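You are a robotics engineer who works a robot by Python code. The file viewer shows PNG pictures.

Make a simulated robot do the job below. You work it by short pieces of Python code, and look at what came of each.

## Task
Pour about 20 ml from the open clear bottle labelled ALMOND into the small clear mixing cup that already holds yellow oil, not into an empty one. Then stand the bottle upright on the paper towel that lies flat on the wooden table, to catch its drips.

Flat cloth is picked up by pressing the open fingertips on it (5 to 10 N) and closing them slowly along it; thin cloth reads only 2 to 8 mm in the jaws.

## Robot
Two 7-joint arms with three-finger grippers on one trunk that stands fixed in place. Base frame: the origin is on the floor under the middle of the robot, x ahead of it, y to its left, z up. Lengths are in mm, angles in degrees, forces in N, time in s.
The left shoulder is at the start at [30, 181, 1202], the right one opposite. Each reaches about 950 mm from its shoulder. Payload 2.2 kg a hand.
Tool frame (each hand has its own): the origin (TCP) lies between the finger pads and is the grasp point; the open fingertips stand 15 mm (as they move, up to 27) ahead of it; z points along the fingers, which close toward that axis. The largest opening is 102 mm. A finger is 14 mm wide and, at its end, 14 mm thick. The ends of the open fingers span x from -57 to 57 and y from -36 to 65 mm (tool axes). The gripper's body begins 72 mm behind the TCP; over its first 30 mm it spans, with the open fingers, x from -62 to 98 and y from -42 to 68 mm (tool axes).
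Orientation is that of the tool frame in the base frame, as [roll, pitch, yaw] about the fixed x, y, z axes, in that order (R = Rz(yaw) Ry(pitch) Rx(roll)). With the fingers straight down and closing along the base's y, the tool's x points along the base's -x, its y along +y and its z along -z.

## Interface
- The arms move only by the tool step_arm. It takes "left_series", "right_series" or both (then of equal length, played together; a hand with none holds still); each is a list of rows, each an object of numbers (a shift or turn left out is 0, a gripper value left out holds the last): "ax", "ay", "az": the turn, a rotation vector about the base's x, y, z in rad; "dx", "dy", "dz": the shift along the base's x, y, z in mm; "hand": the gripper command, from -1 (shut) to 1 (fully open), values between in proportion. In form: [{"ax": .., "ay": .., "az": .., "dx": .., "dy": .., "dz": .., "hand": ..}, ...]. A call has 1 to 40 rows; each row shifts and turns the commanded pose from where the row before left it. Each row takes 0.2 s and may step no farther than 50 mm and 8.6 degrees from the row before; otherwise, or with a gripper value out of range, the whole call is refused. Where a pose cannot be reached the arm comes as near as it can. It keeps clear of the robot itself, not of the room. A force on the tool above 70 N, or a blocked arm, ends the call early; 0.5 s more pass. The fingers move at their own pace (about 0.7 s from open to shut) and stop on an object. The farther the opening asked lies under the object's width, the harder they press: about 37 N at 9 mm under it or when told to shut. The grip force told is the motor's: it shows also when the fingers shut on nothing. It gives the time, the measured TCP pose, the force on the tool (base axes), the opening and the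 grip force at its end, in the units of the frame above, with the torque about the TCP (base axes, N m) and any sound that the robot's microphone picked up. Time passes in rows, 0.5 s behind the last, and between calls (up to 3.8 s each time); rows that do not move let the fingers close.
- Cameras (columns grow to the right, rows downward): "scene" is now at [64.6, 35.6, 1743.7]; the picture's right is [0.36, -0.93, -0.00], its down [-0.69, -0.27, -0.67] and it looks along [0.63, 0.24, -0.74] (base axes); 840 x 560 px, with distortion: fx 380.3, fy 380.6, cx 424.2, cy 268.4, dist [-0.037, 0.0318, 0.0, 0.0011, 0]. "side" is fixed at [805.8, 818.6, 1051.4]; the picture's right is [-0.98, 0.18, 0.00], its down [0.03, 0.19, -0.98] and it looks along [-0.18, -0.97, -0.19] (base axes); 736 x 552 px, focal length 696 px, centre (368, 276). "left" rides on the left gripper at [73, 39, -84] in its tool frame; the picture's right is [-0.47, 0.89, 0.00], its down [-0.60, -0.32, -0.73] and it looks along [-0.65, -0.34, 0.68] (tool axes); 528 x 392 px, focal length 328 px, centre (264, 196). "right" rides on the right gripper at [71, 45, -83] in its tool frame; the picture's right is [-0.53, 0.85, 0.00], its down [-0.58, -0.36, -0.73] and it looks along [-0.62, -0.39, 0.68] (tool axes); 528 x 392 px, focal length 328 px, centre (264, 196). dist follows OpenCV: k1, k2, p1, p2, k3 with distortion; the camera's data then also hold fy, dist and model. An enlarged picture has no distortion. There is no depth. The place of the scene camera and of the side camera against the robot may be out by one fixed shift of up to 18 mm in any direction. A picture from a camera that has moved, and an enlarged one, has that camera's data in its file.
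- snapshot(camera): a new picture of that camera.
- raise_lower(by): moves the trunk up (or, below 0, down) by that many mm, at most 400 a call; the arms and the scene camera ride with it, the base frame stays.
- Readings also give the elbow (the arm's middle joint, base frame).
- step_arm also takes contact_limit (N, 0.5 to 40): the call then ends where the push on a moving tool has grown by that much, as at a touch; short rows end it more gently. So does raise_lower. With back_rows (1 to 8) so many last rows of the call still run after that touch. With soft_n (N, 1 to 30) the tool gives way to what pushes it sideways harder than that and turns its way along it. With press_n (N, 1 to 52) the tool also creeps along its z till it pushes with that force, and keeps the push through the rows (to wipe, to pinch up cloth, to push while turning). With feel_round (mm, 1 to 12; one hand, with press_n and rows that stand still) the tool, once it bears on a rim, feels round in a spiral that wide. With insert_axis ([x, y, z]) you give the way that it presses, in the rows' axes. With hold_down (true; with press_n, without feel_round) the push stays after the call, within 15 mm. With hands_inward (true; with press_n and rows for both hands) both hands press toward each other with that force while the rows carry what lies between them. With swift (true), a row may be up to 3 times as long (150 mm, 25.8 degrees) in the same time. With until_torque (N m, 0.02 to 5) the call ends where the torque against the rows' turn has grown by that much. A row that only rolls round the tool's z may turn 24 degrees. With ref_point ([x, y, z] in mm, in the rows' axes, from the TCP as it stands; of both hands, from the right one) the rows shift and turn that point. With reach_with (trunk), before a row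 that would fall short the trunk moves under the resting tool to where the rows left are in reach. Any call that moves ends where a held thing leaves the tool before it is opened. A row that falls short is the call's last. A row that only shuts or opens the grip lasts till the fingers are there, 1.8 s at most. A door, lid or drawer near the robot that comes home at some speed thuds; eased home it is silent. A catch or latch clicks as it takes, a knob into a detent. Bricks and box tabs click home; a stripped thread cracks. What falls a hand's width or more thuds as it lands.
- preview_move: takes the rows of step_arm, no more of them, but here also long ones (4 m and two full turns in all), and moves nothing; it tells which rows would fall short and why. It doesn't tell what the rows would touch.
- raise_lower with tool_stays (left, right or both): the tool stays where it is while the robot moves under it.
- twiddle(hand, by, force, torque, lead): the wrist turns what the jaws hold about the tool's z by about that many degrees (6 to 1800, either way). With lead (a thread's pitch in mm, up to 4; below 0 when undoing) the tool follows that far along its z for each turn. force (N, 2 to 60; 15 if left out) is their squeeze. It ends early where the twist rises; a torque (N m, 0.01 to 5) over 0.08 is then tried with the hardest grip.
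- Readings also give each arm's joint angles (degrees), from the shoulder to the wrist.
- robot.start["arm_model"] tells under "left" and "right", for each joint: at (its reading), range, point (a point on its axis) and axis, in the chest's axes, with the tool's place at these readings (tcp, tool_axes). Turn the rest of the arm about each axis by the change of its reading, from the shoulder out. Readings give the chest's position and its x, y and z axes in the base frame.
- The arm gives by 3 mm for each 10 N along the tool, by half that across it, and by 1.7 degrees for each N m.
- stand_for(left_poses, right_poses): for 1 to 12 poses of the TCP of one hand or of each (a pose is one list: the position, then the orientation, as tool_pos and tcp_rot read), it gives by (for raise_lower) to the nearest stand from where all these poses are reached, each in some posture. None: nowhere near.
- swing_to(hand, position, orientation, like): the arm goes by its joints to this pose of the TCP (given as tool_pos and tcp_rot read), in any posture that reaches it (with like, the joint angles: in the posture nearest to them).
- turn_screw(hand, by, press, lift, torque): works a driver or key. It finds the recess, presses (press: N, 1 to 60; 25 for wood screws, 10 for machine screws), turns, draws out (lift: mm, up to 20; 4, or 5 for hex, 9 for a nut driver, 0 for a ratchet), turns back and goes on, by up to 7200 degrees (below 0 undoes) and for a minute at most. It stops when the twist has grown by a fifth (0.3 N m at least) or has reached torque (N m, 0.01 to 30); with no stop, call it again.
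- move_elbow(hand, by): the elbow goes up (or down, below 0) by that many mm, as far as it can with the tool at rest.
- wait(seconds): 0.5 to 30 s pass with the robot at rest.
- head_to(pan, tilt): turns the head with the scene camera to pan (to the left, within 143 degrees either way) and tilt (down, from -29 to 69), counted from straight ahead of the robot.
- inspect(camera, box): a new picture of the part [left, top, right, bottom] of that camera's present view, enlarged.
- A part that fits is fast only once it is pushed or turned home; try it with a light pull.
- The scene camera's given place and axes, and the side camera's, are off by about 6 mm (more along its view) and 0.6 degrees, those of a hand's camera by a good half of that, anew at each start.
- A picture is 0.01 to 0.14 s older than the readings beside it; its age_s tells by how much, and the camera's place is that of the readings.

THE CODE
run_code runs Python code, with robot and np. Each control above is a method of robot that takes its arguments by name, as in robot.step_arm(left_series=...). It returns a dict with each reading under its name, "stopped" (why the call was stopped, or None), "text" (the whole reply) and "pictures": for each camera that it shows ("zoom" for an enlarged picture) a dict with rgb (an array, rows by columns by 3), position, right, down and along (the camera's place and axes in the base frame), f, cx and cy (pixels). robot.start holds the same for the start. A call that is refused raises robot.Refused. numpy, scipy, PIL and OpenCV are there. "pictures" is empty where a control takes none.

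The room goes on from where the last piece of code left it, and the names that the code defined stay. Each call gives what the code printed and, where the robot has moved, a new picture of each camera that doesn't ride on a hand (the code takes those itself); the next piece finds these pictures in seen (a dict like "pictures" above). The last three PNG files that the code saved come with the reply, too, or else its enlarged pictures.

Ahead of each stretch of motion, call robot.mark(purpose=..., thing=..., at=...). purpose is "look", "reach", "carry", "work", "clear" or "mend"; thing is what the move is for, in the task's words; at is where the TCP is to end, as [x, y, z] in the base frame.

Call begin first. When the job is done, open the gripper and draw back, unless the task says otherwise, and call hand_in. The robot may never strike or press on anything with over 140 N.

Request:
begin()

```text
The code runs in /workdir/runs/start0.
time_s: 0.0
left_tool_pos: [538.7, 323.9, 1070.9]
left_tcp_rot: [-180.0, -0.1, 179.9]
left_force: [-0.1, -0.3, 0.3]
left_moment: [0.04, 0.0, -0.02]
left_width: 100.0
left_grasp_force: 0.1
left_joint angles: [11.2, 26.5, 3.3, 95.4, -24.8, 53.3, 3.5]
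left_elbow: [235.7, 327.9, 1480.5]
right_tool_pos: [539.3, -152.6, 1045.9]
right_tcp_rot: [179.9, -0.1, 180.0]
right_force: [0.6, -0.3, 0.3]
right_moment: [0.01, 0.0, 0.0]
right_width: 99.6
right_grasp_force: 0.0
right_joint angles: [-5.9, 32.9, 3.1, 100.6, -27.0, 48.7, 24.8]
right_elbow: [272.6, -254.7, 1482.5]
trunk travel left (down, up): [-287.0, 253.0]
chest position: [4.9, 0.9, 1200.3]
chest axes: [[1.0, -0.0002, -0.0034], [0.0002, 1.0, -0.0006], [0.0034, 0.0006, 1.0]]
head pan, tilt: [21.3, 47.5]
at 0 s; pictures: scene, side
```

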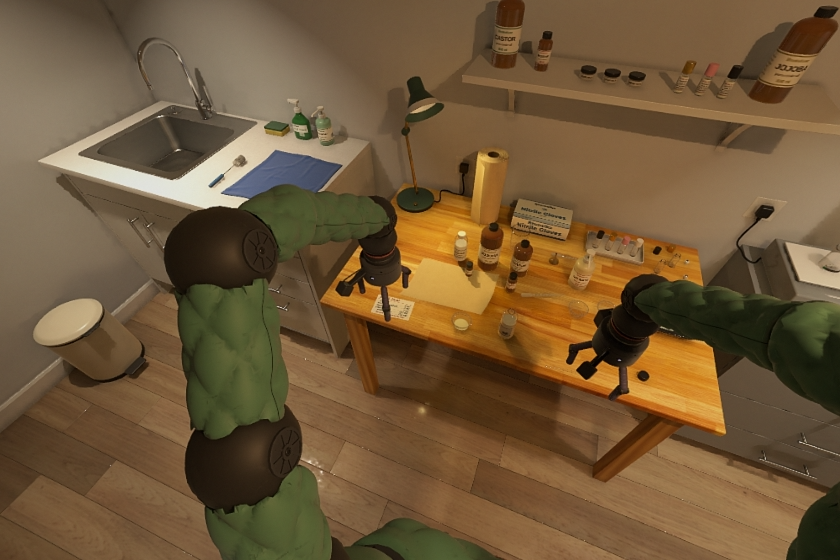

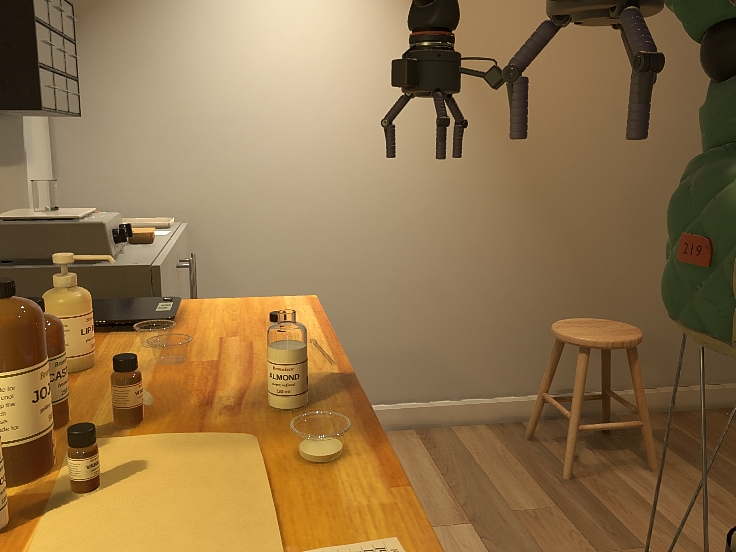

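```python
from PIL import Image
import json
print(robot.start.keys())
print(robot.start["arm_model"])
P=robot.start["pictures"]
for k,v in P.items():
    print(k,{a:b for a,b in v.items() if a!='rgb'})
def save(p,name):
    Image.fromarray(np.asarray(p['rgb']).astype(np.uint8)).save(name)
z1=robot.inspect(camera="side",box=[230,290,400,480]); 
print(z1.keys(), z1['text'])
z1=z1['pictures']['zoom'];save(z1,'z1.png')
print({a:b for a,b in z1.items() if a!='rgb'}, z1['rgb'].shape)
z2=robot.inspect(camera="scene",box=[420,270,540,360])['pictures']['zoom'];save(z2,'z2.png')
z3=robot.inspect(camera="scene",box=[370,190,690,400])['pictures']['zoom'];save(z3,'z3.png')
print({a:b for a,b in z2.items() if a!='rgb'}, z2['rgb'].shape)
print({a:b for a,b in z3.items() if a!='rgb'}, z3['rgb'].shape)
```

```text
dict_keys(['stopped', 'text', 'time_s', 'left_tool_pos', 'left_tcp_rot', 'left_force', 'left_moment', 'left_width', 'left_grasp_force', 'left_joint angles', 'left_elbow', 'right_tool_pos', 'right_tcp_rot', 'right_force', 'right_moment', 'right_width', 'right_grasp_force', 'right_joint angles', 'right_elbow', 'trunk travel left (down, up)', 'chest position', 'chest axes', 'head pan, tilt', 'pictures', 'arm_model'])
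{'left': {'at': [11.16, 26.46, 3.35, 95.39, -24.77, 53.31, 3.5], 'range': [[-129.0, 129.0], [-84.0, 118.0], [-26.0, 95.0], [2.0, 147.0], [-164.0, 164.0], [-115.0, 115.0], [-172.0, 172.0]], 'point': [[26.5, 123.2, -155.8], [25.9, 180.6, 1.5], [107.2, 253.1, 153.8], [230.5, 325.2, 280.7], [340.8, 334.4, 242.9], [529.7, 322.9, 103.5], [530.0, 323.0, 33.5]], 'axis': [[-0.0032, 0.3424, 0.9396], [-0.1924, 0.9218, -0.3366], [-0.1924, 0.9218, -0.3366], [-0.1924, 0.9218, -0.3366], [-0.8037, 0.0488, 0.593], [0.0612, 0.9981, 0.0009], [-0.0056, -0.0006, 1.0]], 'slides': [False, False, False, False, False, False, False], 'tcp': [530.9, 323.1, -125.0], 'tool_axes': [[-1.0, 0.0002, -0.0056], [0.0002, 1.0, 0.0006], [0.0056, 0.0006, -1.0]]}, 'right': {'at': [-5.89, 32.88, 3.11, 100.64, -26.97, 48.67, 24.79], 'range': [[-129.0, 129.0], [-84.0, 118.0], [-26.0, 95.0], [2.0, 147.0], [-164.0, 164.0], [-115.0, 115.0], [-172.0, 172.0]], 'point': [[26.5, -124.4, -156.0], [25.9, -181.9, 1.3], [126.5, -226.1, 152.9], [266.1, -256.9, 279.6], [369.3, -228.3, 232.7], [530.4, -154.1, 78.5], [530.8, -154.0, 8.5]], 'axis': [[0.0032, 0.3434, -0.9392], [-0.1038, 0.9342, 0.3413], [-0.1038, 0.9342, 0.3413], [-0.1038, 0.9342, 0.3413], [0.6854, 0.3158, -0.6561], [-0.4194, 0.9078, -0.0011], [0.0056, 0.0013, -1.0]], 'slides': [False, False, False, False, False, False, False], 'tcp': [531.7, -153.8, -150.0], 'tool_axes': [[-1.0, -0.0001, -0.0056], [-0.0001, 1.0, 0.0013], [0.0056, 0.0013, -1.0]]}}
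scene {'position': array([  64.6,   35.6, 1743.7]), 'right': array([ 3.633e-01, -9.317e-01, -7.000e-04]), 'down': array([-0.6896, -0.2684, -0.6726]), 'along': array([ 0.6264,  0.2448, -0.74  ]), 'f': 380.3, 'cx': 424.2, 'cy': 268.4, 'fy': 380.6, 'dist': array([-0.037 ,  0.0318,  0.    ,  0.0011,  0.    ]), 'model': 'radial', 'age_s': 0.018}
right {'position': array([ 467. , -106.8, 1129.8]), 'right': array([5.342e-01, 8.454e-01, 4.000e-04]), 'down': array([ 0.5776, -0.3654,  0.73  ]), 'along': array([ 0.6173, -0.3898, -0.6834]), 'f': 327.6, 'cx': 264.0, 'cy': 196.0, 'age_s': 0.037}
left {'position': array([ 466.6,  362.2, 1155.3]), 'right': array([0.4652, 0.8852, 0.    ]), 'down': array([ 0.603 , -0.3169,  0.7321]), 'along': array([ 0.6481, -0.3405, -0.6812]), 'f': 327.6, 'cx': 264.0, 'cy': 196.0, 'age_s': 0.032}
side {'position': array([ 805.8,  818.6, 1051.4]), 'right': array([-0.9839,  0.1788,  0.    ]), 'down': array([ 0.0343,  0.1888, -0.9814]), 'along': array([-0.1755, -0.9656, -0.1919]), 'f': 695.5, 'cx': 368.0, 'cy': 276.0, 'age_s': 0.025}
dict_keys(['stopped', 'text', '2.91 times; it has an f, cx and cy of its own', 'pictures']) 2.91 times; it has an f, cx and cy of its own
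{'position': array([ 805.8,  818.6, 1051.4]), 'right': array([-0.9839,  0.1788,  0.    ]), 'down': array([ 0.0343,  0.1888, -0.9814]), 'along': array([-0.1755, -0.9656, -0.1919]), 'f': 2020.5, 'cx': 522.0, 'cy': -40.7, 'age_s': 0.025} (552, 736, 3)
{'position': array([  64.6,   35.6, 1743.7]), 'right': array([ 3.633e-01, -9.317e-01, -7.000e-04]), 'down': array([-0.6896, -0.2684, -0.6726]), 'along': array([ 0.6264,  0.2448, -0.74  ]), 'f': 2374.8, 'cx': 70.0, 'cy': -10.1, 'age_s': 0.018} (564, 840, 3)
{'position': array([  64.6,   35.6, 1743.7]), 'right': array([ 3.633e-01, -9.317e-01, -7.000e-04]), 'down': array([-0.6896, -0.2684, -0.6726]), 'along': array([ 0.6264,  0.2448, -0.74  ]), 'f': 990.4, 'cx': 141.9, 'cy': 212.1, 'age_s': 0.018} (564, 840, 3)
at 0 s; pictures: z1.png, z2.png, z3.png
```

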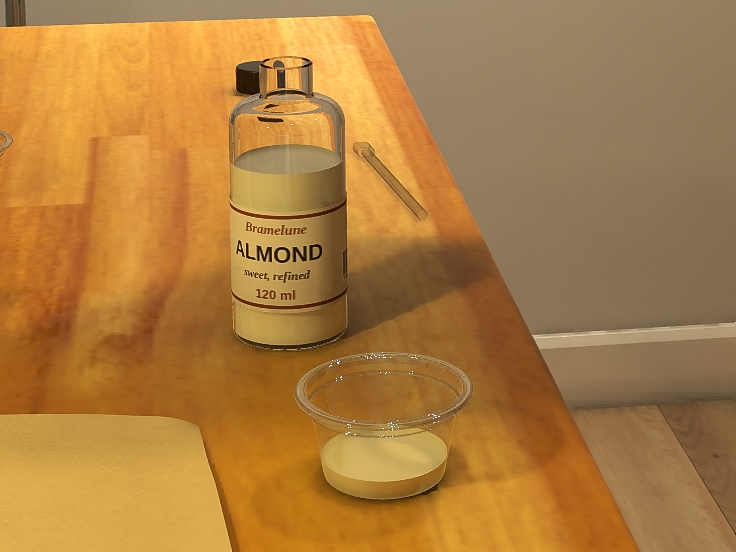

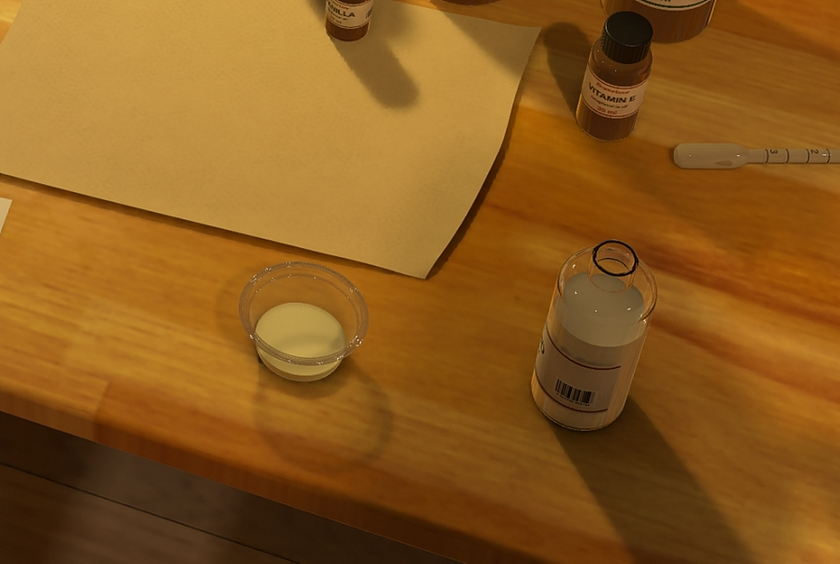

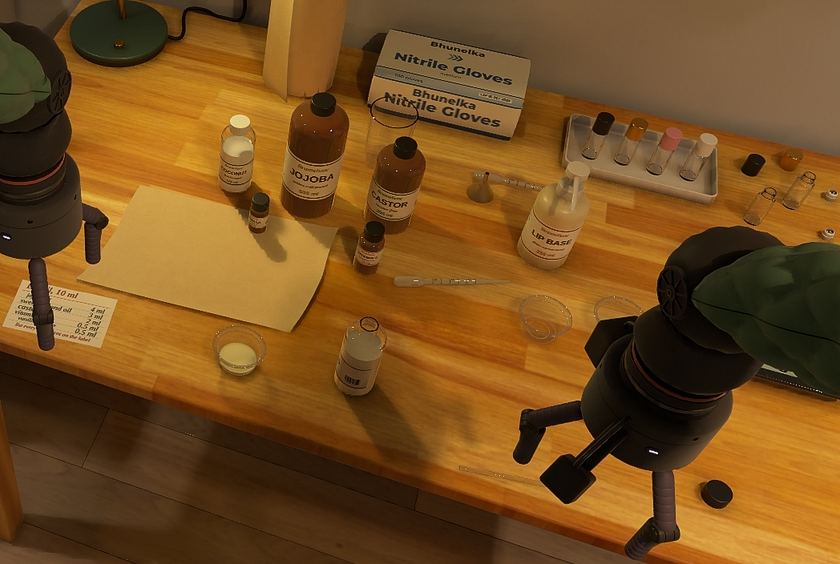

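```python
def ray(p,u,v):
    x=(u-p['cx'])/p['f']; y=(v-p['cy'])/p.get('fy',p['f'])
    if 'dist' in p:
        import cv2
        K=np.array([[p['f'],0,p['cx']],[0,p.get('fy',p['f']),p['cy']],[0,0,1.]])
        x,y=cv2.undistortPoints(np.array([[[u,v]]],float),K,np.array(p['dist']))[0,0]
    d=p['right']*x+p['down']*y+p['along']
    return np.array(p['position'],float),d/np.linalg.norm(d)
def tri(*obs):
    A=np.zeros((3,3));b=np.zeros(3);rs=[]
    for p,u,v in obs:
        o,d=ray(p,u,v);M=np.eye(3)-np.outer(d,d);A+=M;b+=M@o;rs.append((o,M))
    X=np.linalg.solve(A,b)
    return X.round(1),[round(float(np.linalg.norm(M@(X-o))),1) for o,M in rs]
def onz(p,u,v,z):
    o,d=ray(p,u,v);return (o+d*(z-o[2])/d[2]).round(1)
def proj(p,X):
    q=np.array(X,float)-p['position']
    z=q@p['along']
    return np.stack([p['cx']+p['f']*(q@p['right'])/z,p['cy']+p.get('fy',p['f'])*(q@p['down'])/z],-1)
print('mouth',tri((z1,286,62),(z2,615,257)))
print('cup rim',tri((z1,383.5,389),(z2,304,313)))
print('cup oil',tri((z1,384,454),(z2,300,335)))
print('bottle oil',tri((z1,287,159),(z2,603,309)))
print('towel corner',tri((z1,197,422),(z2,427,279)))
L0=robot.snapshot(camera='left')['pictures']['left'];save(L0,'a.png')
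R0=robot.snapshot(camera='right')['pictures']['right'];save(R0,'b.png')
```

```text
mouth (array([756.3,  35.9, 855.8]), [2.9, 2.9])
cup rim (array([733. , 170.8, 772.2]), [3.8, 3.8])
cup oil (array([734. , 172. , 749.6]), [2.9, 2.9])
bottle oil (array([756.5,  34.5, 815.2]), [3.3, 3.3])
towel corner (array([795.7, 122.5, 743.8]), [4.0, 4.0])
at 0 s; pictures: a.png, b.png
```

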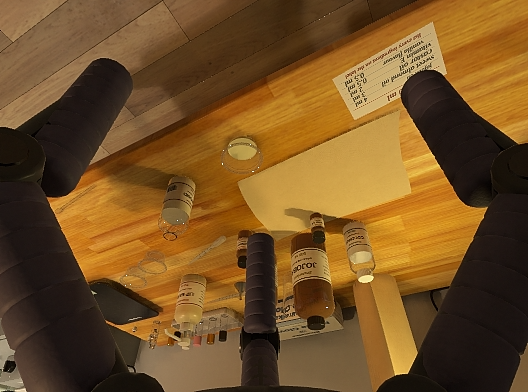

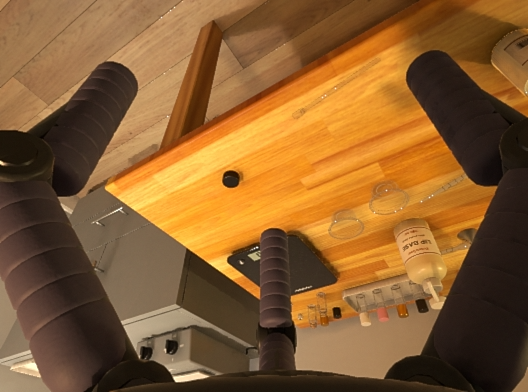

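```python
zl=robot.inspect(camera="left",box=[145,125,285,250])['pictures']['zoom'];save(zl,'a.png')
zr=robot.inspect(camera="right",box=[440,10,528,110])['pictures']['zoom'];save(zr,'b.png')
zs=robot.inspect(camera="side",box=[360,0,700,180])['pictures']['zoom'];save(zs,'c.png')
for z in (zl,zr,zs): print({a:b for a,b in z.items() if a!='rgb'}, z['rgb'].shape)
```

```text
{'position': array([ 466.6,  362.2, 1155.3]), 'right': array([0.4652, 0.8852, 0.    ]), 'down': array([ 0.603 , -0.3169,  0.7321]), 'along': array([ 0.6481, -0.3405, -0.6812]), 'f': 1027.3, 'cx': 417.7, 'cy': 222.7, 'age_s': 0.032} (392, 528, 3)
{'position': array([ 467. , -106.8, 1129.8]), 'right': array([5.342e-01, 8.454e-01, 4.000e-04]), 'down': array([ 0.5776, -0.3654,  0.73  ]), 'along': array([ 0.6173, -0.3898, -0.6834]), 'f': 1284.1, 'cx': -506.9, 'cy': 729.1, 'age_s': 0.037} (392, 528, 3)
{'position': array([ 805.8,  818.6, 1051.4]), 'right': array([-0.9839,  0.1788,  0.    ]), 'down': array([ 0.0343,  0.1888, -0.9814]), 'along': array([-0.1755, -0.9656, -0.1919]), 'f': 1505.5, 'cx': 17.3, 'cy': 597.5, 'age_s': 0.025} (552, 736, 3)
at 0 s; pictures: a.png, b.png, c.png
```

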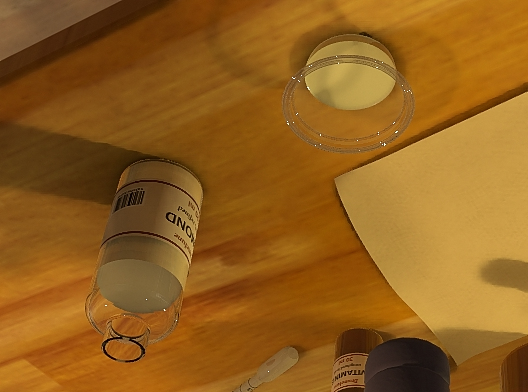

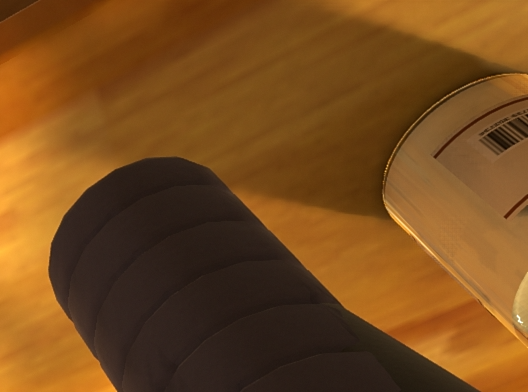

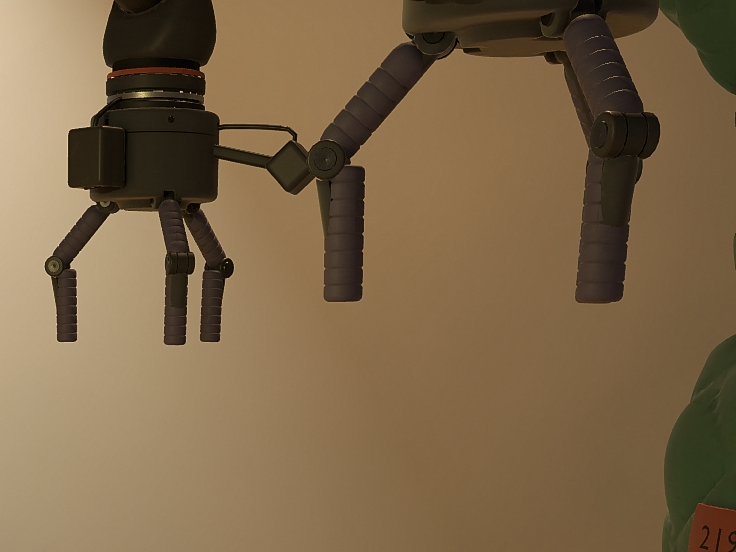

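```python
for n,a,b,c in [('mouth',(286,62),(615,257),(123.5,348)),('rim',(383.5,389),(304,313),(348,104)),('cupoil',(384,454),(300,335),(351,75)),('botoil',(287,159),(603,309),(139,285)),('corner',(197,422),(427,279),(334.5,178))]:
    print(n,tri((z1,*a),(zl,*c)),tri((z2,*b),(zl,*c)),tri((z1,*a),(z2,*b),(zl,*c)))
zb=robot.inspect(camera="side",box=[240,303,340,415])['pictures']['zoom'];save(zb,'a.png')
zc=robot.inspect(camera="side",box=[275,400,367,470])['pictures']['zoom'];save(zc,'b.png')
zg=robot.inspect(camera="scene",box=[550,310,670,410])['pictures']['zoom'];save(zg,'c.png')
for z in (zb,zc,zg): print(z['f'],z['cx'],z['cy'])
print('edge',onz(z1,535,340,740),onz(z1,372,16,740),onz(z1,640,550,740))
```

```text
mouth (array([759.4,  47.3, 860.6]), [0.1, 0.1]) (array([764.2,  37.3, 849. ]), [5.0, 5.0]) (array([759.2,  39.4, 855.9]), [2.6, 5.9, 5.7])
rim (array([736.7, 182.6, 778.8]), [1.1, 1.1]) (array([744.6, 174.3, 757.6]), [4.9, 4.9]) (array([735.6, 175.6, 772.7]), [3.8, 7.0, 6.3])
cupoil (array([737.1, 182.8, 755.9]), [0.7, 0.7]) (array([745.2, 175. , 735.4]), [4.1, 4.1]) (array([736.4, 176.3, 750.1]), [3.0, 6.0, 5.8])
botoil (array([759.8,  47.3, 821.1]), [0.1, 0.1]) (array([765.6,  35.8, 806.3]), [5.3, 5.3]) (array([759.5,  38.3, 815.3]), [3.1, 6.5, 6.3])
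corner (array([798.5, 136. , 751.6]), [0.9, 0.9]) (array([808.3, 125.5, 729.4]), [5.6, 5.6]) (array([798.3, 127.5, 744.5]), [3.8, 7.6, 7.0])
3427.7 752.4 -133.1
5484.3 738.6 -977.8
2121.3 -623.4 -232.6
edge [660.9  51.  740. ] [ 661.8 -563.   740. ] [660.8 233.3 740. ]
at 0 s; pictures: a.png, b.png, c.png
```

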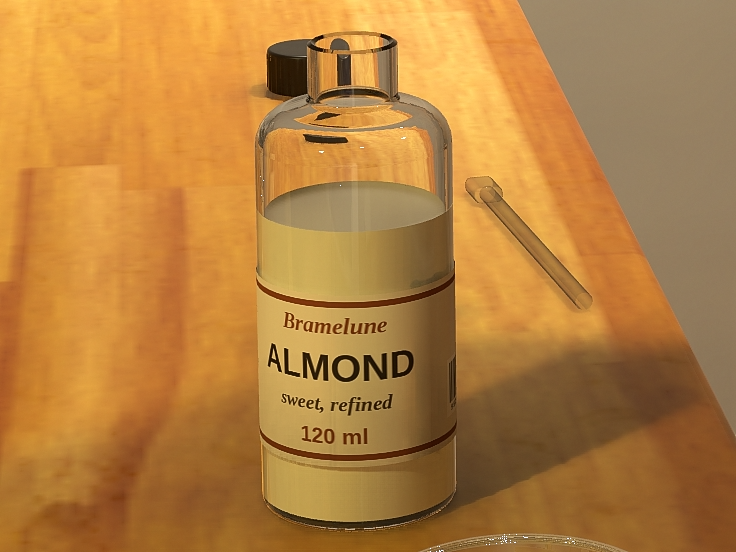

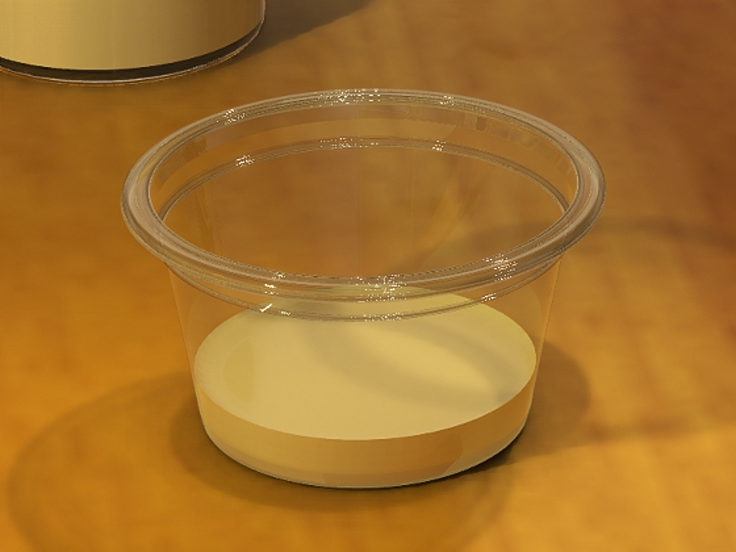

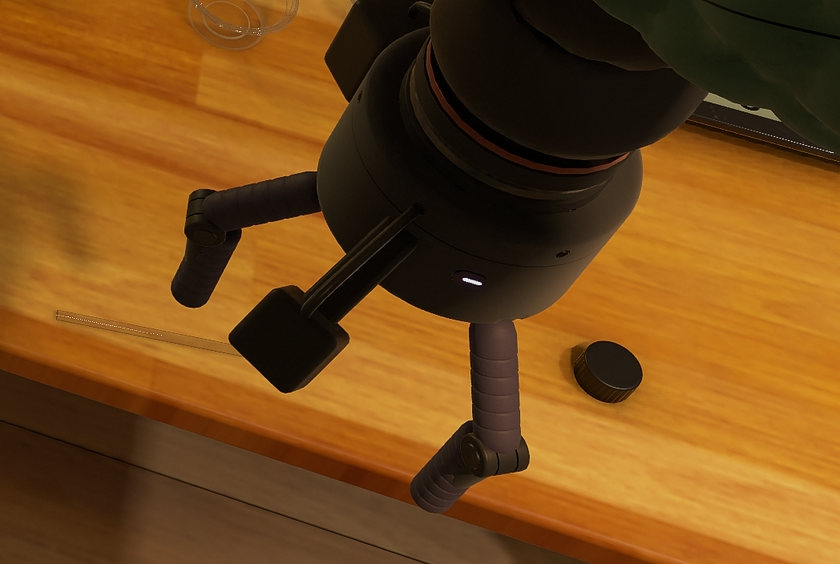

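```python
from scipy.spatial.transform import Rotation as Rot
from scipy.optimize import least_squares
S=robot.start
def pose(r,h): return np.array(r[h+'_tool_pos'],float),Rot.from_euler('xyz',r[h+'_tcp_rot'],degrees=True).as_matrix()
def tips(r,h,zz=15):
    p,R=pose(r,h);rho=r[h+'_width']/2+7.5
    return [p+R@np.array([rho*np.cos(a),rho*np.sin(a),zz]) for a in np.radians([90,-30,210])]
tr=tips(S,'right');tl=tips(S,'left')
print([proj(zs,t).round(1) for t in tr],[proj(zs,t).round(1) for t in tl])
print([proj(zg,t).round(1) for t in tr])
print([proj(R0,t).round(1) for t in tr],[proj(L0,t).round(1) for t in tl])
zg2=robot.inspect(camera="scene",box=[320,240,440,335])['pictures']['zoom'];save(zg2,'a.png')
print([proj(zg2,t).round(1) for t in tl])
zl2=robot.inspect(camera="left",box=[310,10,480,210])['pictures']['zoom'];save(zl2,'b.png')
zr2=robot.inspect(camera="right",box=[200,50,460,320])['pictures']['zoom'];save(zr2,'c.png')
```

```text
[array([176.8, 336.7]), array([211.6, 333.8]), array([ 69.1, 334.6])] [array([610.8, 288.4]), array([604. , 290.6]), array([350.9, 290.7])]
[array([165.7, 268.2]), array([398.9, 467.7]), array([414.9, 232.8])]
[array([411. ,  90.7]), array([113.3, 101.5]), array([268.1, 244.2])] [array([417.5,  88.8]), array([111.1,  77. ]), array([258.7, 238.3])]
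[array([305.4, 276.9]), array([448.6, 438.1]), array([555.7, 248.2])]
at 0 s; pictures: a.png, b.png, c.png
```

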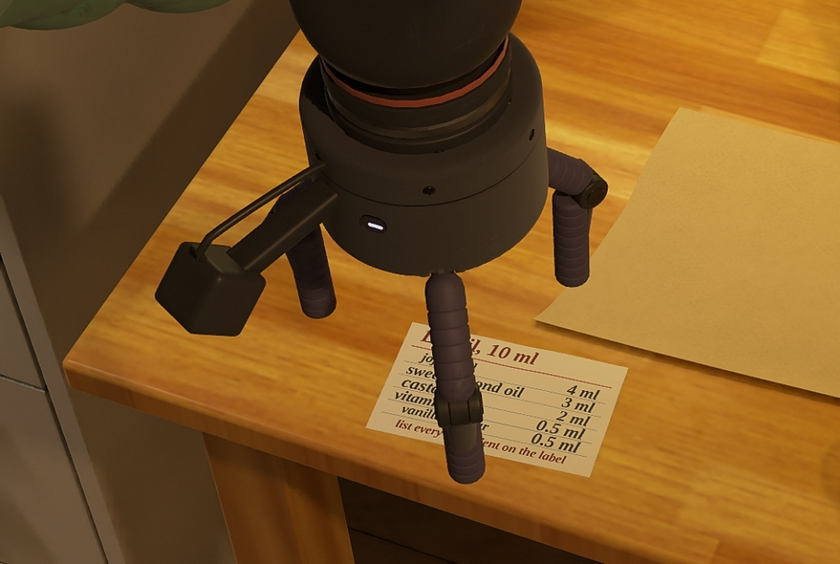

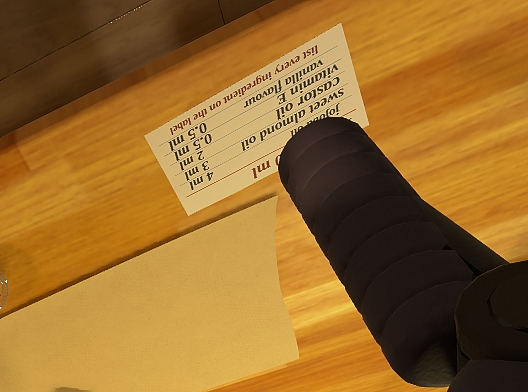

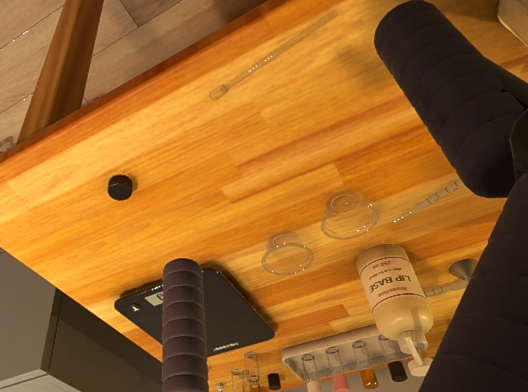

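```python
def corr(p,c):
    q=dict(p);Rm=Rot.from_rotvec(np.radians(c[3:])).as_matrix()
    q['position']=p['position']+c[:3]
    for k in('right','down','along'): q[k]=Rm@p[k]
    return q
known=[('side',zs,tr[0],(175.5,343.5)),('side',zs,tr[1],(210,341)),('side',zs,tr[2],(66.5,341)),('side',zs,tl[2],(342.5,301)),('side',zs,tl[0],(599,302)),
('scene',zg,tr[0],(190,291)),('scene',zg,tr[1],(431,496)),('scene',zg2,tl[0],(319,303)),('scene',zg2,tl[1],(466,466)),('scene',zg2,tl[2],(572,273))]
ties={'mouth':[('side',z1,(286,62)),('scene',z2,(615,257)),('left',zl,(123.5,348))],
'rim':[('side',z1,(383.5,389)),('scene',z2,(304,313)),('left',zl,(348,104))],
'cupoil':[('side',z1,(384,454)),('scene',z2,(300,335)),('left',zl,(351,75))],
'botoil':[('side',z1,(287,159)),('scene',z2,(603,309)),('left',zl,(139,285))],
'corner':[('scene',z2,(427,279)),('left',zl,(334.5,178))],
'card1':[('scene',zg2,(627,368)),('left',zl2,(188,215)),('side',P['side'],(396,537))],
'card2':[('scene',zg2,(590,477)),('left',zl2,(145,135))],
'card3':[('scene',zg2,(366,427)),('left',zl2,(341,23))],
'tow1':[('scene',zg2,(535,320)),('left',zl2,(277,196))],
'tow2':[('scene',zg2,(680,107)),('left',zl2,(298,358))],
'cap':[('scene',zg,(611,366)),('right',zr2,(120,190)),('side',zb,(305,50))],
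'spat':[('scene',zg,(56,315)),('right',zr2,(336,13)),('side',zb,(586,303))],
}
cams=['side','scene','left','right']
X0=np.array([tri(*[(p,*uv) for _,p,uv in o])[0] for o in ties.values()])
def res(x):
    C=dict(zip(cams,x[:24].reshape(4,6)));X=x[24:].reshape(-1,3);r=[]
    for c in cams:
        sp,sa=((12,0.5) if c in('side','scene') else (2,0.3))
        r+=list(C[c][:3]/sp)+list(C[c][3:]/sa)
    for c,p,Xk,uv in known:
        s=p['f']/np.linalg.norm(Xk-p['position'])*1.0
        r+=list((proj(corr(p,C[c]),Xk)-uv)/s)
    for Xi,o in zip(X,ties.values()):
        for c,p,uv in o:
            s=p['f']/np.linalg.norm(Xi-p['position'])*0.8
            r+=list((proj(corr(p,C[c]),Xi)-uv)/s)
    return np.array(r)
sol=least_squares(res,np.r_[np.zeros(24),X0.ravel()])
C=dict(zip(cams,sol.x[:24].reshape(4,6)))
np.set_printoptions(suppress=True,precision=2,linewidth=150)
print(C,sol.cost)
sd=np.sqrt(np.diag(np.linalg.inv(sol.jac.T@sol.jac)))[24:].reshape(-1,3)
for k,X,s in zip(ties,sol.x[24:].reshape(-1,3),sd): print(k,X,s)
print(sol.fun[24:])
```

```text
{'side': array([  1.81, -14.93,   7.33,   0.27,  -0.06,  -0.6 ]), 'scene': array([ 11.24, -28.69,   4.42,   1.88,   0.29,   1.73]), 'left': array([-12.94,   3.62,   4.7 ,  -0.41,   0.  ,   1.55]), 'right': array([ 2.24,  3.55,  0.29,  0.3 , -0.38,  0.88])} 991.7679375690592
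mouth [753.5   57.24 868.41] [1.5  1.17 1.49]
rim [729.02 191.36 788.2 ] [1.75 1.34 1.8 ]
cupoil [729.45 192.45 766.68] [1.81 1.4  1.89]
botoil [753.29  57.14 829.44] [1.58 1.27 1.58]
corner [786.75 147.86 760.08] [2.34 1.5  2.56]
card1 [720.06 361.8  788.98] [1.98 1.53 2.08]
card2 [676.72 351.42 764.28] [2.69 1.61 3.74]
card3 [647.88 466.99 787.32] [4.38 3.11 7.08]
tow1 [754.36 419.96 774.39] [3.92 2.04 4.84]
tow2 [940.94 411.03 766.43] [4.5  2.01 4.23]
cap [ 744.67 -326.36  771.67] [1.47 2.09 1.57]
spat [682.96 -74.96 759.72] [1.49 1.43 1.54]
[ -3.32  -1.03  -3.74  -2.26  -4.05  -1.48   4.7    1.15   8.51   1.05  -1.03   3.22  -3.2    3.85   5.18  -1.56   0.7   -2.3    3.02  -0.71   1.93
   2.     0.86  -3.13  -0.98  -0.26   8.44   5.65   4.18  -4.68   0.65   4.34   8.28   4.92   4.5   -3.56   1.65   4.45   2.86   2.82   1.31  -4.19
  -1.31  -0.12   0.27  -1.62  -0.8   -1.5  -16.03   9.64  -2.7  -11.16 -23.55 -13.11  -0.15   0.32   0.1    0.31  -0.15   0.19   0.02   0.18  -0.1
   1.2    0.57   0.95   1.18   3.18   2.25   1.96  -0.44   2.16   1.12   0.69  -1.18  -0.99   1.34  -2.2   -0.25  -0.56   1.72   1.11]
at 0 s; pictures: none, as the robot has not moved
```

```python
ties['card1']=ties['card1'][:2]; ties['card2'].append(('side',P['side'],(396,537)))
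X0=np.array([tri(*[(p,*uv) for _,p,uv in o])[0] for o in ties.values()])
sol=least_squares(res,np.r_[np.zeros(24),X0.ravel()],loss='soft_l1')
C=dict(zip(cams,sol.x[:24].reshape(4,6)))
print(C,sol.cost)
sd=np.sqrt(np.diag(np.linalg.inv(sol.jac.T@sol.jac)))[24:].reshape(-1,3)
for k,X,s in zip(ties,sol.x[24:].reshape(-1,3),sd): print(k,X,s)
print(sol.fun[24:])
```

```text
{'side': array([-2.81,  4.2 ,  1.44, -0.04,  0.51,  0.16]), 'scene': array([ 5.47,  8.7 , -0.21,  0.28, -0.13, -0.22]), 'left': array([-1.28, -1.1 , -0.09, -0.07,  0.05, -0.04]), 'right': array([ 0.78, -0.66,  0.54, -0.52, -0.23,  0.32])} 8.488676364258191
mouth [756.65  46.88 861.81] [1.67 1.39 1.67]
rim [733.17 181.85 779.87] [1.99 1.61 2.01]
cupoil [733.77 182.61 757.48] [2.09 1.72 2.14]
botoil [756.83  46.08 821.78] [1.8  1.54 1.78]
corner [796.56 133.86 749.7 ] [2.6  1.86 2.83]
card1 [764.73 349.97 753.4 ] [3.59 1.96 4.33]
card2 [692.09 342.15 750.87] [2.15 1.84 2.36]
card3 [677.97 467.08 752.42] [5.52 3.55 8.74]
tow1 [777.13 410.66 754.9 ] [4.68 2.33 5.77]
tow2 [962.72 394.99 751.88] [5.3  2.31 4.87]
cap [ 749.28 -346.98  761.92] [1.77 2.68 1.79]
spat [685.18 -86.3  751.86] [1.75 1.8  1.71]
[-0.78  0.13 -0.28 -0.05  0.68 -0.35  0.19  0.05 -0.01 -0.07  0.83  0.64 -0.24 -0.74  0.24  0.25 -0.21  0.1  -0.31  0.08  0.06 -0.06  0.08  0.07
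  0.15  0.01  0.4   0.34  0.07 -0.13 -0.02  0.38 -0.35 -0.52 -0.04  1.49  0.68  0.11 -0.05  0.21 -0.1  -0.63 -0.55 -0.25  0.07 -0.38 -0.18 -0.35
  0.02 -0.08 -0.04 -0.07 -0.36 -0.17 -0.4   0.31  0.15  0.22  0.06 -0.06 -0.   -0.06  0.05 -0.65 -0.28 -0.47  0.23  0.65  0.44  0.33  0.09  0.19
  0.38  0.58  0.35  0.28 -0.33 -0.06 -0.36 -0.27 -0.42 -0.3 ]
at 0 s; pictures: none, as the robot has not moved
```

```python
from PIL import ImageDraw
def circ(c,r,n=180):
    a=np.linspace(0,2*np.pi,n);return np.array(c)+r*np.c_[np.cos(a),np.sin(a),0*a]
def ext(p,c,r):
    uv=proj(p,circ(c,r,720));return np.r_[uv[:,0].min(),uv[:,0].max(),uv[:,1].min(),uv[:,1].max()]
def fitc(p,y,e,x0):
    e=np.array(e,float);m=~np.isnan(e)
    s=least_squares(lambda x:(ext(p,[x[0],y,x[1]],x[2])-e)[m],x0);return s.x,s.fun
nan=np.nan
zbc=corr(zb,C['side']);zcc=corr(zc,C['side'])
for n,e in dict(mouth=[306.5,398,31,54.5],mouth_in=[312,392.5,33,52],neckbase=[307,399,nan,110],oil=[258.5,452.5,181,233.5],labeltop=[256,455,nan,295],bottom=[262,457,nan,532],oilbottom=[264,455,nan,521]).items():
    print(n,*fitc(zbc,46.5,e,[756,800,20]))
for n,e in dict(rim=[121,606,88,293],rim_in=[148,580,99,277],oil=[195.5,537,287,439],bottom=[202,529,nan,489],step=[163,568,140,320]).items():
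    print(n,*fitc(zcc,182.2,e,[733,770,20]))
zb2=robot.inspect(camera="side",box=[255,305,320,360])['pictures']['zoom'];save(zb2,'a.png');print(zb2['f'])
zb3=robot.inspect(camera="side",box=[255,365,320,420])['pictures']['zoom'];save(zb3,'b.png')
```

```text
mouth [756.62 861.31  10.58] [-0.19  0.19  0.8  -0.78]
mouth_in [756.62 861.37   9.26] [ 0.02 -0.02 -0.1   0.1 ]
neckbase [756.62 848.03  10.62] [0. 0. 0.]
oil [756.33 821.86  22.45] [ 0.38 -0.38 -1.36  1.28]
labeltop [756.51 807.81  23.2 ] [-0. -0.  0.]
bottom [756.33 750.53  23.04] [ 0. -0. -0.]
oilbottom [756.3  753.03  22.56] [ 0. -0.  0.]
rim [733.32 780.59  30.35] [-2.07  2.08  5.46 -5.  ]
rim_in [733.28 780.81  26.94] [-1.09  1.09  2.85 -2.64]
oil [733.12 757.38  21.46] [-1.01  1.02  2.44 -2.3 ]
bottom [733.25 750.08  20.47] [0. 0. 0.]
step [733.12 775.18  25.52] [-2.78  2.79  7.14 -6.63]
6980.0
at 0 s; pictures: a.png, b.png
```

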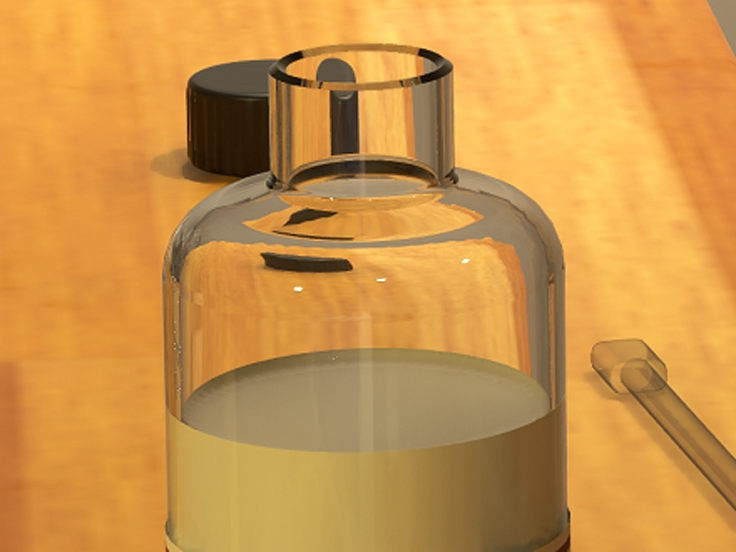

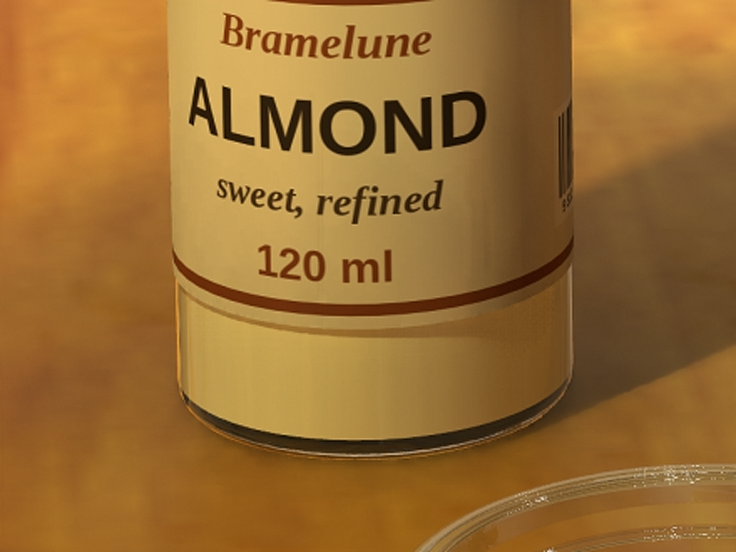

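```python
B=np.array([756.5,46.5,750.2]);CUP=np.array([733.3,182.2,780.6])
def frame(yaw,pitch,roll):
    ps,ph,a=np.radians([yaw,pitch,roll])
    z=np.array([np.cos(ph)*np.cos(ps),np.cos(ph)*np.sin(ps),-np.sin(ph)]);u=np.array([-np.sin(ps),np.cos(ps),0]);w=np.cross(z,u)
    x=np.cos(a)*u+np.sin(a)*w
    return np.c_[x,np.cross(z,x),z],u,w,z
Rg,u_,w_,z_=frame(-10,15,18.7)
G=np.array([B[0],B[1],856.6])-5.9*u_-34.6*w_+7*z_
eul=lambda R:Rot.from_matrix(R).as_euler('xyz',degrees=True)
print(G,eul(Rg))
def rows_from(p0,R0_,poses):
    rows=[];p,R=p0,R0_
    for q in poses:
        d=q[0]-p;a=Rot.from_matrix(q[1]@R.T).as_rotvec()
        r=dict(dx=float(d[0]),dy=float(d[1]),dz=float(d[2]),ax=float(a[0]),ay=float(a[1]),az=float(a[2]))
        if len(q)>2 and q[2] is not None: r['hand']=float(q[2])
        rows.append(r);p,R=q[0],q[1]
    return rows
def slerp(Ra,Rb,s): return Rot.from_rotvec(s*Rot.from_matrix(Rb@Ra.T).as_rotvec()).as_matrix()@Ra
ss=lambda t:(lambda t:t*t*(3-2*t))(np.clip(t,0,1))
def bez(pts,s):
    pts=[np.array(p,float) for p in pts]
    while len(pts)>1: pts=[a+(b-a)*s for a,b in zip(pts,pts[1:])]
    return pts[0]
def mx(rows): return max(np.linalg.norm([r['dx'],r['dy'],r['dz']]) for r in rows),max(np.degrees(np.linalg.norm([r['ax'],r['ay'],r['az']])) for r in rows)
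p0,Rs=pose(S,'left');PRE=G-75*z_
N=26
ps1=[(bez([p0,p0+[20,-120,-60],PRE-70*z_,PRE],ss(i/N)),slerp(Rs,Rg,ss(i/N)),1-0.15*ss(i/N)) for i in range(1,N+1)]
rows1=rows_from(p0,Rs,ps1);print(mx(rows1))
print(robot.preview_move(left_series=rows1)['text'])
# volumes
def Rin(h,R=21.7):
    return np.where(h<86.5,R,np.where(h<97,9.3+(R-9.3)*np.sqrt(np.clip(1-((h-86.5)/10.5)**2,0,1)),9.3))
def vol(th,R=21.7,head=0):
    h=np.arange(2.5,111.3,0.1);r=Rin(h,R);t=np.radians(th)
    u0=9.3-(111.3-h)/np.tan(t)-head/np.sin(t);c=np.clip(u0/r,-1,1)
    return (r*r*(np.arccos(c)-c*np.sqrt(1-c*c))).sum()*0.1/1000
print('V0',np.pi*21.7**2*69.1/1000,[(t,round(vol(t),1),round(vol(t,head=2),1)) for t in range(66,83,1)])
Rp=Rot.from_rotvec(-np.radians(82)*z_).as_matrix()@Rg
Rt=frame(0,15,18.7)[0]
allp=ps1+[(G,Rg),(G+[0,0,40],Rg),(np.array([745,130,815.]),Rp),(np.array([760,120,870.]),Rg),(np.array([850,285,870.]),Rt),(np.array([850,285,822.]),Rt),(np.array([750,285,860.]),Rt)]
print(robot.preview_move(left_series=rows_from(p0,Rs,allp))['text'])
z3c=corr(z3,C['scene'])
print('towel',[onz(z3c,*uv,750.5) for uv in[(78,281),(141,185),(338,229),(291,332)]],'vanilla',onz(z3c,257,228,750.5),'jojoba',onz(z3c,308,197,750),'coco',onz(z3c,235,183,750),'vitE',onz(z3c,366,266,750))
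```

```text
[753.32  41.07 821.37] [105.8  -18.04  74.99]
(np.float64(26.314686903489324), np.float64(7.615102031050333))
left hand would fall short: row 20, 21, 22, 23, 24 (row 20: joint 5 at its end (1 is at the shoulder); short by 4.0 mm and 2.0 degrees; another posture of the arm reaches the last pose; with reach_with the robot looks for a place from which the rows are in reach)
V0 102.22270941723882 [(66, np.float64(118.2), np.float64(122.6)), (67, np.float64(116.6), np.float64(121.2)), (68, np.float64(114.8), np.float64(119.6)), (69, np.float64(112.9), np.float64(118.0)), (70, np.float64(110.7), np.float64(116.1)), (71, np.float64(108.4), np.float64(114.1)), (72, np.float64(105.7), np.float64(111.8)), (73, np.float64(102.8), np.float64(109.3)), (74, np.float64(99.5), np.float64(106.5)), (75, np.float64(95.9), np.float64(103.3)), (76, np.float64(91.9), np.float64(99.6)), (77, np.float64(87.9), np.float64(95.8)), (78, np.float64(83.6), np.float64(91.7)), (79, np.float64(79.4), np.float64(87.5)), (80, np.float64(75.0), np.float64(83.3)), (81, np.float64(70.6), np.float64(78.9)), (82, np.float64(66.2), np.float64(74.5))]
left hand would fall short: row 20, 21, 22, 23, 24, 25, 26, 27, 28, 29, 30, 31, 32, 33 (row 20: joint 5 at its end (1 is at the shoulder); short by 4.0 mm and 2.0 degrees; another posture of the arm reaches the last pose; with reach_with the robot looks for a place from which the rows are in reach)
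towel [array([776.6, 409. , 750.5]), array([964.6, 395.3, 750.5]), array([982. , 119.6, 750.5]), array([796.6, 133.7, 750.5])] vanilla [945.1 221.2 750.5] jojoba [1025.5  172.   750. ] coco [1015.4  274.1  750. ] vitE [932.6  70.8 750. ]
at 0 s; pictures: scene, side
```

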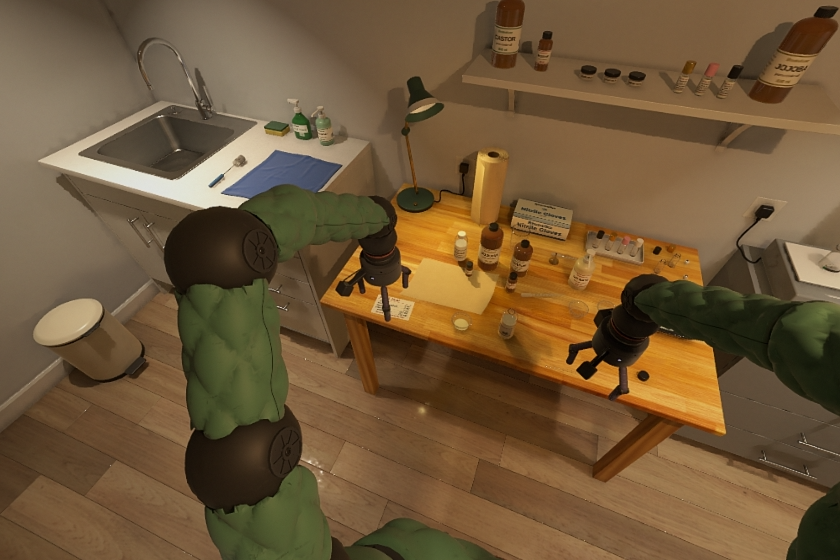

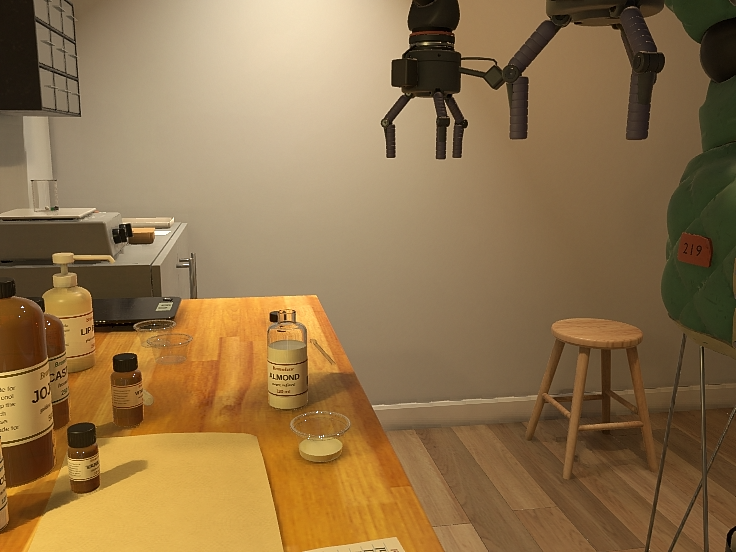

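```python
AM=S['arm_model']['left'];at=np.array(AM['at']);rng=np.array(AM['range'])
def fk(q,st=S,pts=False):
    Rc=np.array(st['chest axes']).T;pc=np.array(st['chest position'])
    R=np.eye(3);t=np.zeros(3);PP=[]
    for i in range(7):
        a=np.array(AM['axis'][i]);a/=np.linalg.norm(a);p=np.array(AM['point'][i])
        PP.append(pc+Rc@(R@p+t))
        Ri=Rot.from_rotvec(a*np.radians(q[i]-at[i])).as_matrix()
        t=t+R@(p-Ri@p);R=R@Ri
    out=(pc+Rc@(R@np.array(AM['tcp'])+t),Rc@R@np.array(AM['tool_axes']).T)
    return out+(np.array(PP),) if pts else out
def ik(p,R,q0,st=S):
    def f(q):
        a,b=fk(q,st);return np.r_[a-p,300*Rot.from_matrix(b@R.T).as_rotvec(),0.02*(q-q0)]
    s=least_squares(f,np.clip(q0,rng[:,0]+1,rng[:,1]-1),bounds=(rng[:,0],rng[:,1]));return s.x,np.linalg.norm(s.fun[:6])
print(fk(at))
q=np.array([-10,50,3,100,0,-50,100.])
Q=[]
for p,R in [(PRE,Rg)]+[a[:2] for a in allp[N:]]:
    q,e=ik(p,R,q);Q.append(q);PP=fk(q,pts=True)[2];print(q,round(e,2),'elbow',PP[3],'wrist',PP[5])
for s in np.linspace(0,1,11):
    p,R,PP=fk(at+(Q[0]-at)*s,pts=True);print(round(s,1),p,R[:,2],PP[5],PP[3])
```

```text
(array([ 535.44,  323.82, 1073.3 ]), array([[-1.,  0.,  0.],
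       [ 0.,  1., -0.],
       [-0., -0., -1.]]))
[ -5.63  37.48  95.     2.    58.16 -14.64 172.  ] 125.39 elbow [ 256.02  158.55 1203.68] wrist [ 527.94   59.51 1010.86]
[ -4.78  61.56  67.9    2.    57.89 -12.85 172.  ] 113.02 elbow [ 314.83  138.82 1154.18] wrist [598.04  47.76 974.09]
[ -5.77  51.73  76.37   2.    58.47 -12.7  172.  ] 103.82 elbow [ 300.31  145.74 1183.29] wrist [ 587.74   51.99 1011.47]
[ 11.4   59.46  78.93   2.   153.69  35.17 149.79] 0.02 elbow [ 282.88  205.11 1118.35] wrist [527.62 168.4  874.04]
[  8.    50.52  83.99   2.   156.9   30.7   67.01] 0.02 elbow [ 279.73  200.78 1152.7 ] wrist [542.62 158.41 929.04]
[ 17.7   69.49  49.79   4.64 147.44  22.82  78.01] 0.01 elbow [ 335.75  252.49 1112.72] wrist [629.25 285.07 929.06]
[ 19.12  81.5   38.72   4.59 145.52  24.21  79.23] 0.01 elbow [ 340.58  248.12 1071.4 ] wrist [629.25 285.08 881.06]
[ 21.3   45.88  73.28  19.81 153.76  37.31  68.  ] 0.01 elbow [ 291.11  278.75 1172.37] wrist [529.26 285.06 919.04]
0.0 [ 535.44  323.82 1073.3 ] [ 0. -0. -1.] [ 535.02  323.76 1301.81] [ 236.42  326.22 1480.02]
0.1 [ 586.37  275.76 1050.59] [ 0.11 -0.12 -0.99] [ 561.39  302.81 1276.11] [ 263.92  315.63 1455.77]
0.2 [ 632.43  228.86 1030.15] [ 0.22 -0.22 -0.95] [ 582.68  278.56 1247.56] [ 286.7   301.61 1428.65]
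0.3 [ 672.4   184.91 1011.34] [ 0.33 -0.29 -0.9 ] [ 598.17  251.65 1216.89] [ 304.04  284.82 1399.42]
0.4 [705.17 145.44 993.46] [ 0.43 -0.34 -0.84] [ 607.35  222.88 1184.89] [ 315.41  266.   1368.85]
0.5 [729.81 111.64 975.76] [ 0.53 -0.36 -0.77] [ 609.89  193.09 1152.39] [ 320.48  246.01 1337.79]
0.6 [745.54  84.32 957.6 ] [ 0.61 -0.35 -0.71] [ 605.72  163.18 1120.22] [ 319.18  225.73 1307.07]
0.7 [751.77  63.92 938.51] [ 0.69 -0.31 -0.66] [ 594.97  134.05 1089.21] [ 311.62  206.03 1277.53]
0.8 [748.12  50.48 918.28] [ 0.74 -0.25 -0.62] [ 578.01  106.56 1060.17] [ 298.17  187.78 1249.96]
0.9 [734.46  43.73 896.96] [ 0.78 -0.16 -0.6 ] [ 555.41   81.49 1033.83] [ 279.39  171.73 1225.13]
1.0 [710.91  43.1  874.97] [ 0.8  -0.07 -0.59] [ 527.94   59.51 1010.86] [ 256.02  158.55 1203.68]
at 0 s; pictures: none, as the robot has not moved
```

```python
q=np.array([0,70,3,90,0,-50,-100.])
Q=[]
for p,R in [(PRE,Rg)]+[a[:2] for a in allp[N:]]:
    q,e=ik(p,R,q);Q.append(q);PP=fk(q,pts=True)[2];print(q,round(e,2),'elbow',PP[3],'wrist',PP[5])
for s in np.linspace(0,1,11):
    p,R,PP=fk(at+(Q[0]-at)*s,pts=True);print(round(s,1),p,R[:,2],PP[5],PP[3])
N=26
off=p0-fk(at)[0]
ps1=[]
for i in range(1,N+1):
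    s=ss(i/N);p,R=fk(at+(Q[0]-at)*s);ps1.append((p+off*(1-s),R,1-0.15*s))
rows1=rows_from(p0,Rs,ps1);print(mx(rows1))
print(robot.preview_move(left_series=rows_from(p0,Rs,ps1+allp[26:]))['text'])
```

```text
[   2.58   75.45    8.77   91.63   -6.88  -68.39 -128.91] 0.0 elbow [ 401.83  206.68 1222.25] wrist [464.63  91.97 900.02]
[   1.63   84.77    3.14   76.33   -6.56  -56.85 -127.57] 0.0 elbow [ 405.66  186.55 1184.69] wrist [535.97  79.39 880.61]
[   0.07   78.86    3.52   81.79   -4.79  -56.73 -128.07] 0.0 elbow [ 405.19  189.81 1223.31] wrist [535.98  79.39 920.61]
[ 11.39  81.71   1.91  80.49 -17.65 -57.26 -42.44] 0.01 elbow [ 399.06  254.48 1185.62] wrist [527.65 168.29 874.23]
[   7.99   74.98    2.39   84.26  -14.22  -54.61 -124.78] 0.01 elbow [ 399.12  247.88 1233.05] wrist [542.66 158.32 929.24]
[  17.69   84.2    -6.18   62.1   -20.08  -37.45 -116.28] 0.01 elbow [ 390.38  296.12 1181.66] wrist [629.3  284.97 929.24]
[  19.11   92.45   -7.15   53.43  -22.97  -36.5  -114.01] 0.0 elbow [ 386.91  286.72 1130.58] wrist [629.3  284.97 881.24]
[  21.29   71.68    1.87   84.04  -19.2   -54.55 -121.97] 0.01 elbow [ 373.84  332.78 1226.6 ] wrist [529.31 284.99 919.24]
0.0 [ 535.44  323.82 1073.3 ] [ 0. -0. -1.] [ 535.02  323.76 1301.81] [ 236.42  326.22 1480.02]
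0.1 [ 577.89  289.52 1033.93] [ 0.13 -0.06 -0.99] [ 547.28  302.53 1260.  ] [ 263.62  320.89 1460.31]
0.2 [614.93 253.9  998.73] [ 0.26 -0.11 -0.96] [ 555.33  280.05 1217.76] [ 288.98  313.69 1438.79]
0.3 [646.14 218.44 967.62] [ 0.38 -0.17 -0.91] [ 559.07  256.61 1175.41] [ 312.25  304.74 1415.6 ]
0.4 [671.21 184.47 940.38] [ 0.49 -0.21 -0.84] [ 558.43  232.52 1133.22] [ 333.24  294.18 1390.93]
0.5 [689.9  153.07 916.7 ] [ 0.6  -0.24 -0.76] [ 553.4   208.09 1091.5 ] [ 351.73  282.16 1364.94]
0.6 [702.01 125.05 896.22] [ 0.69 -0.26 -0.68] [ 544.01  183.65 1050.55] [ 367.57  268.85 1337.84]
0.7 [707.39 100.97 878.62] [ 0.78 -0.26 -0.58] [ 530.31  159.5  1010.65] [ 380.6   254.45 1309.81]
0.8 [705.9   81.08 863.61] [ 0.85 -0.24 -0.47] [512.42 135.98 972.08] [ 390.72  239.14 1281.07]
0.9 [697.44  65.38 851.02] [ 0.91 -0.21 -0.37] [490.46 113.37 935.12] [ 397.81  223.15 1251.81]
1.0 [681.97  53.65 840.78] [ 0.95 -0.17 -0.26] [464.63  91.97 900.02] [ 401.83  206.68 1222.25]
(np.float64(28.52702445396135), np.float64(8.252826293891285))
every row is in reach
at 0 s; pictures: scene, side
```

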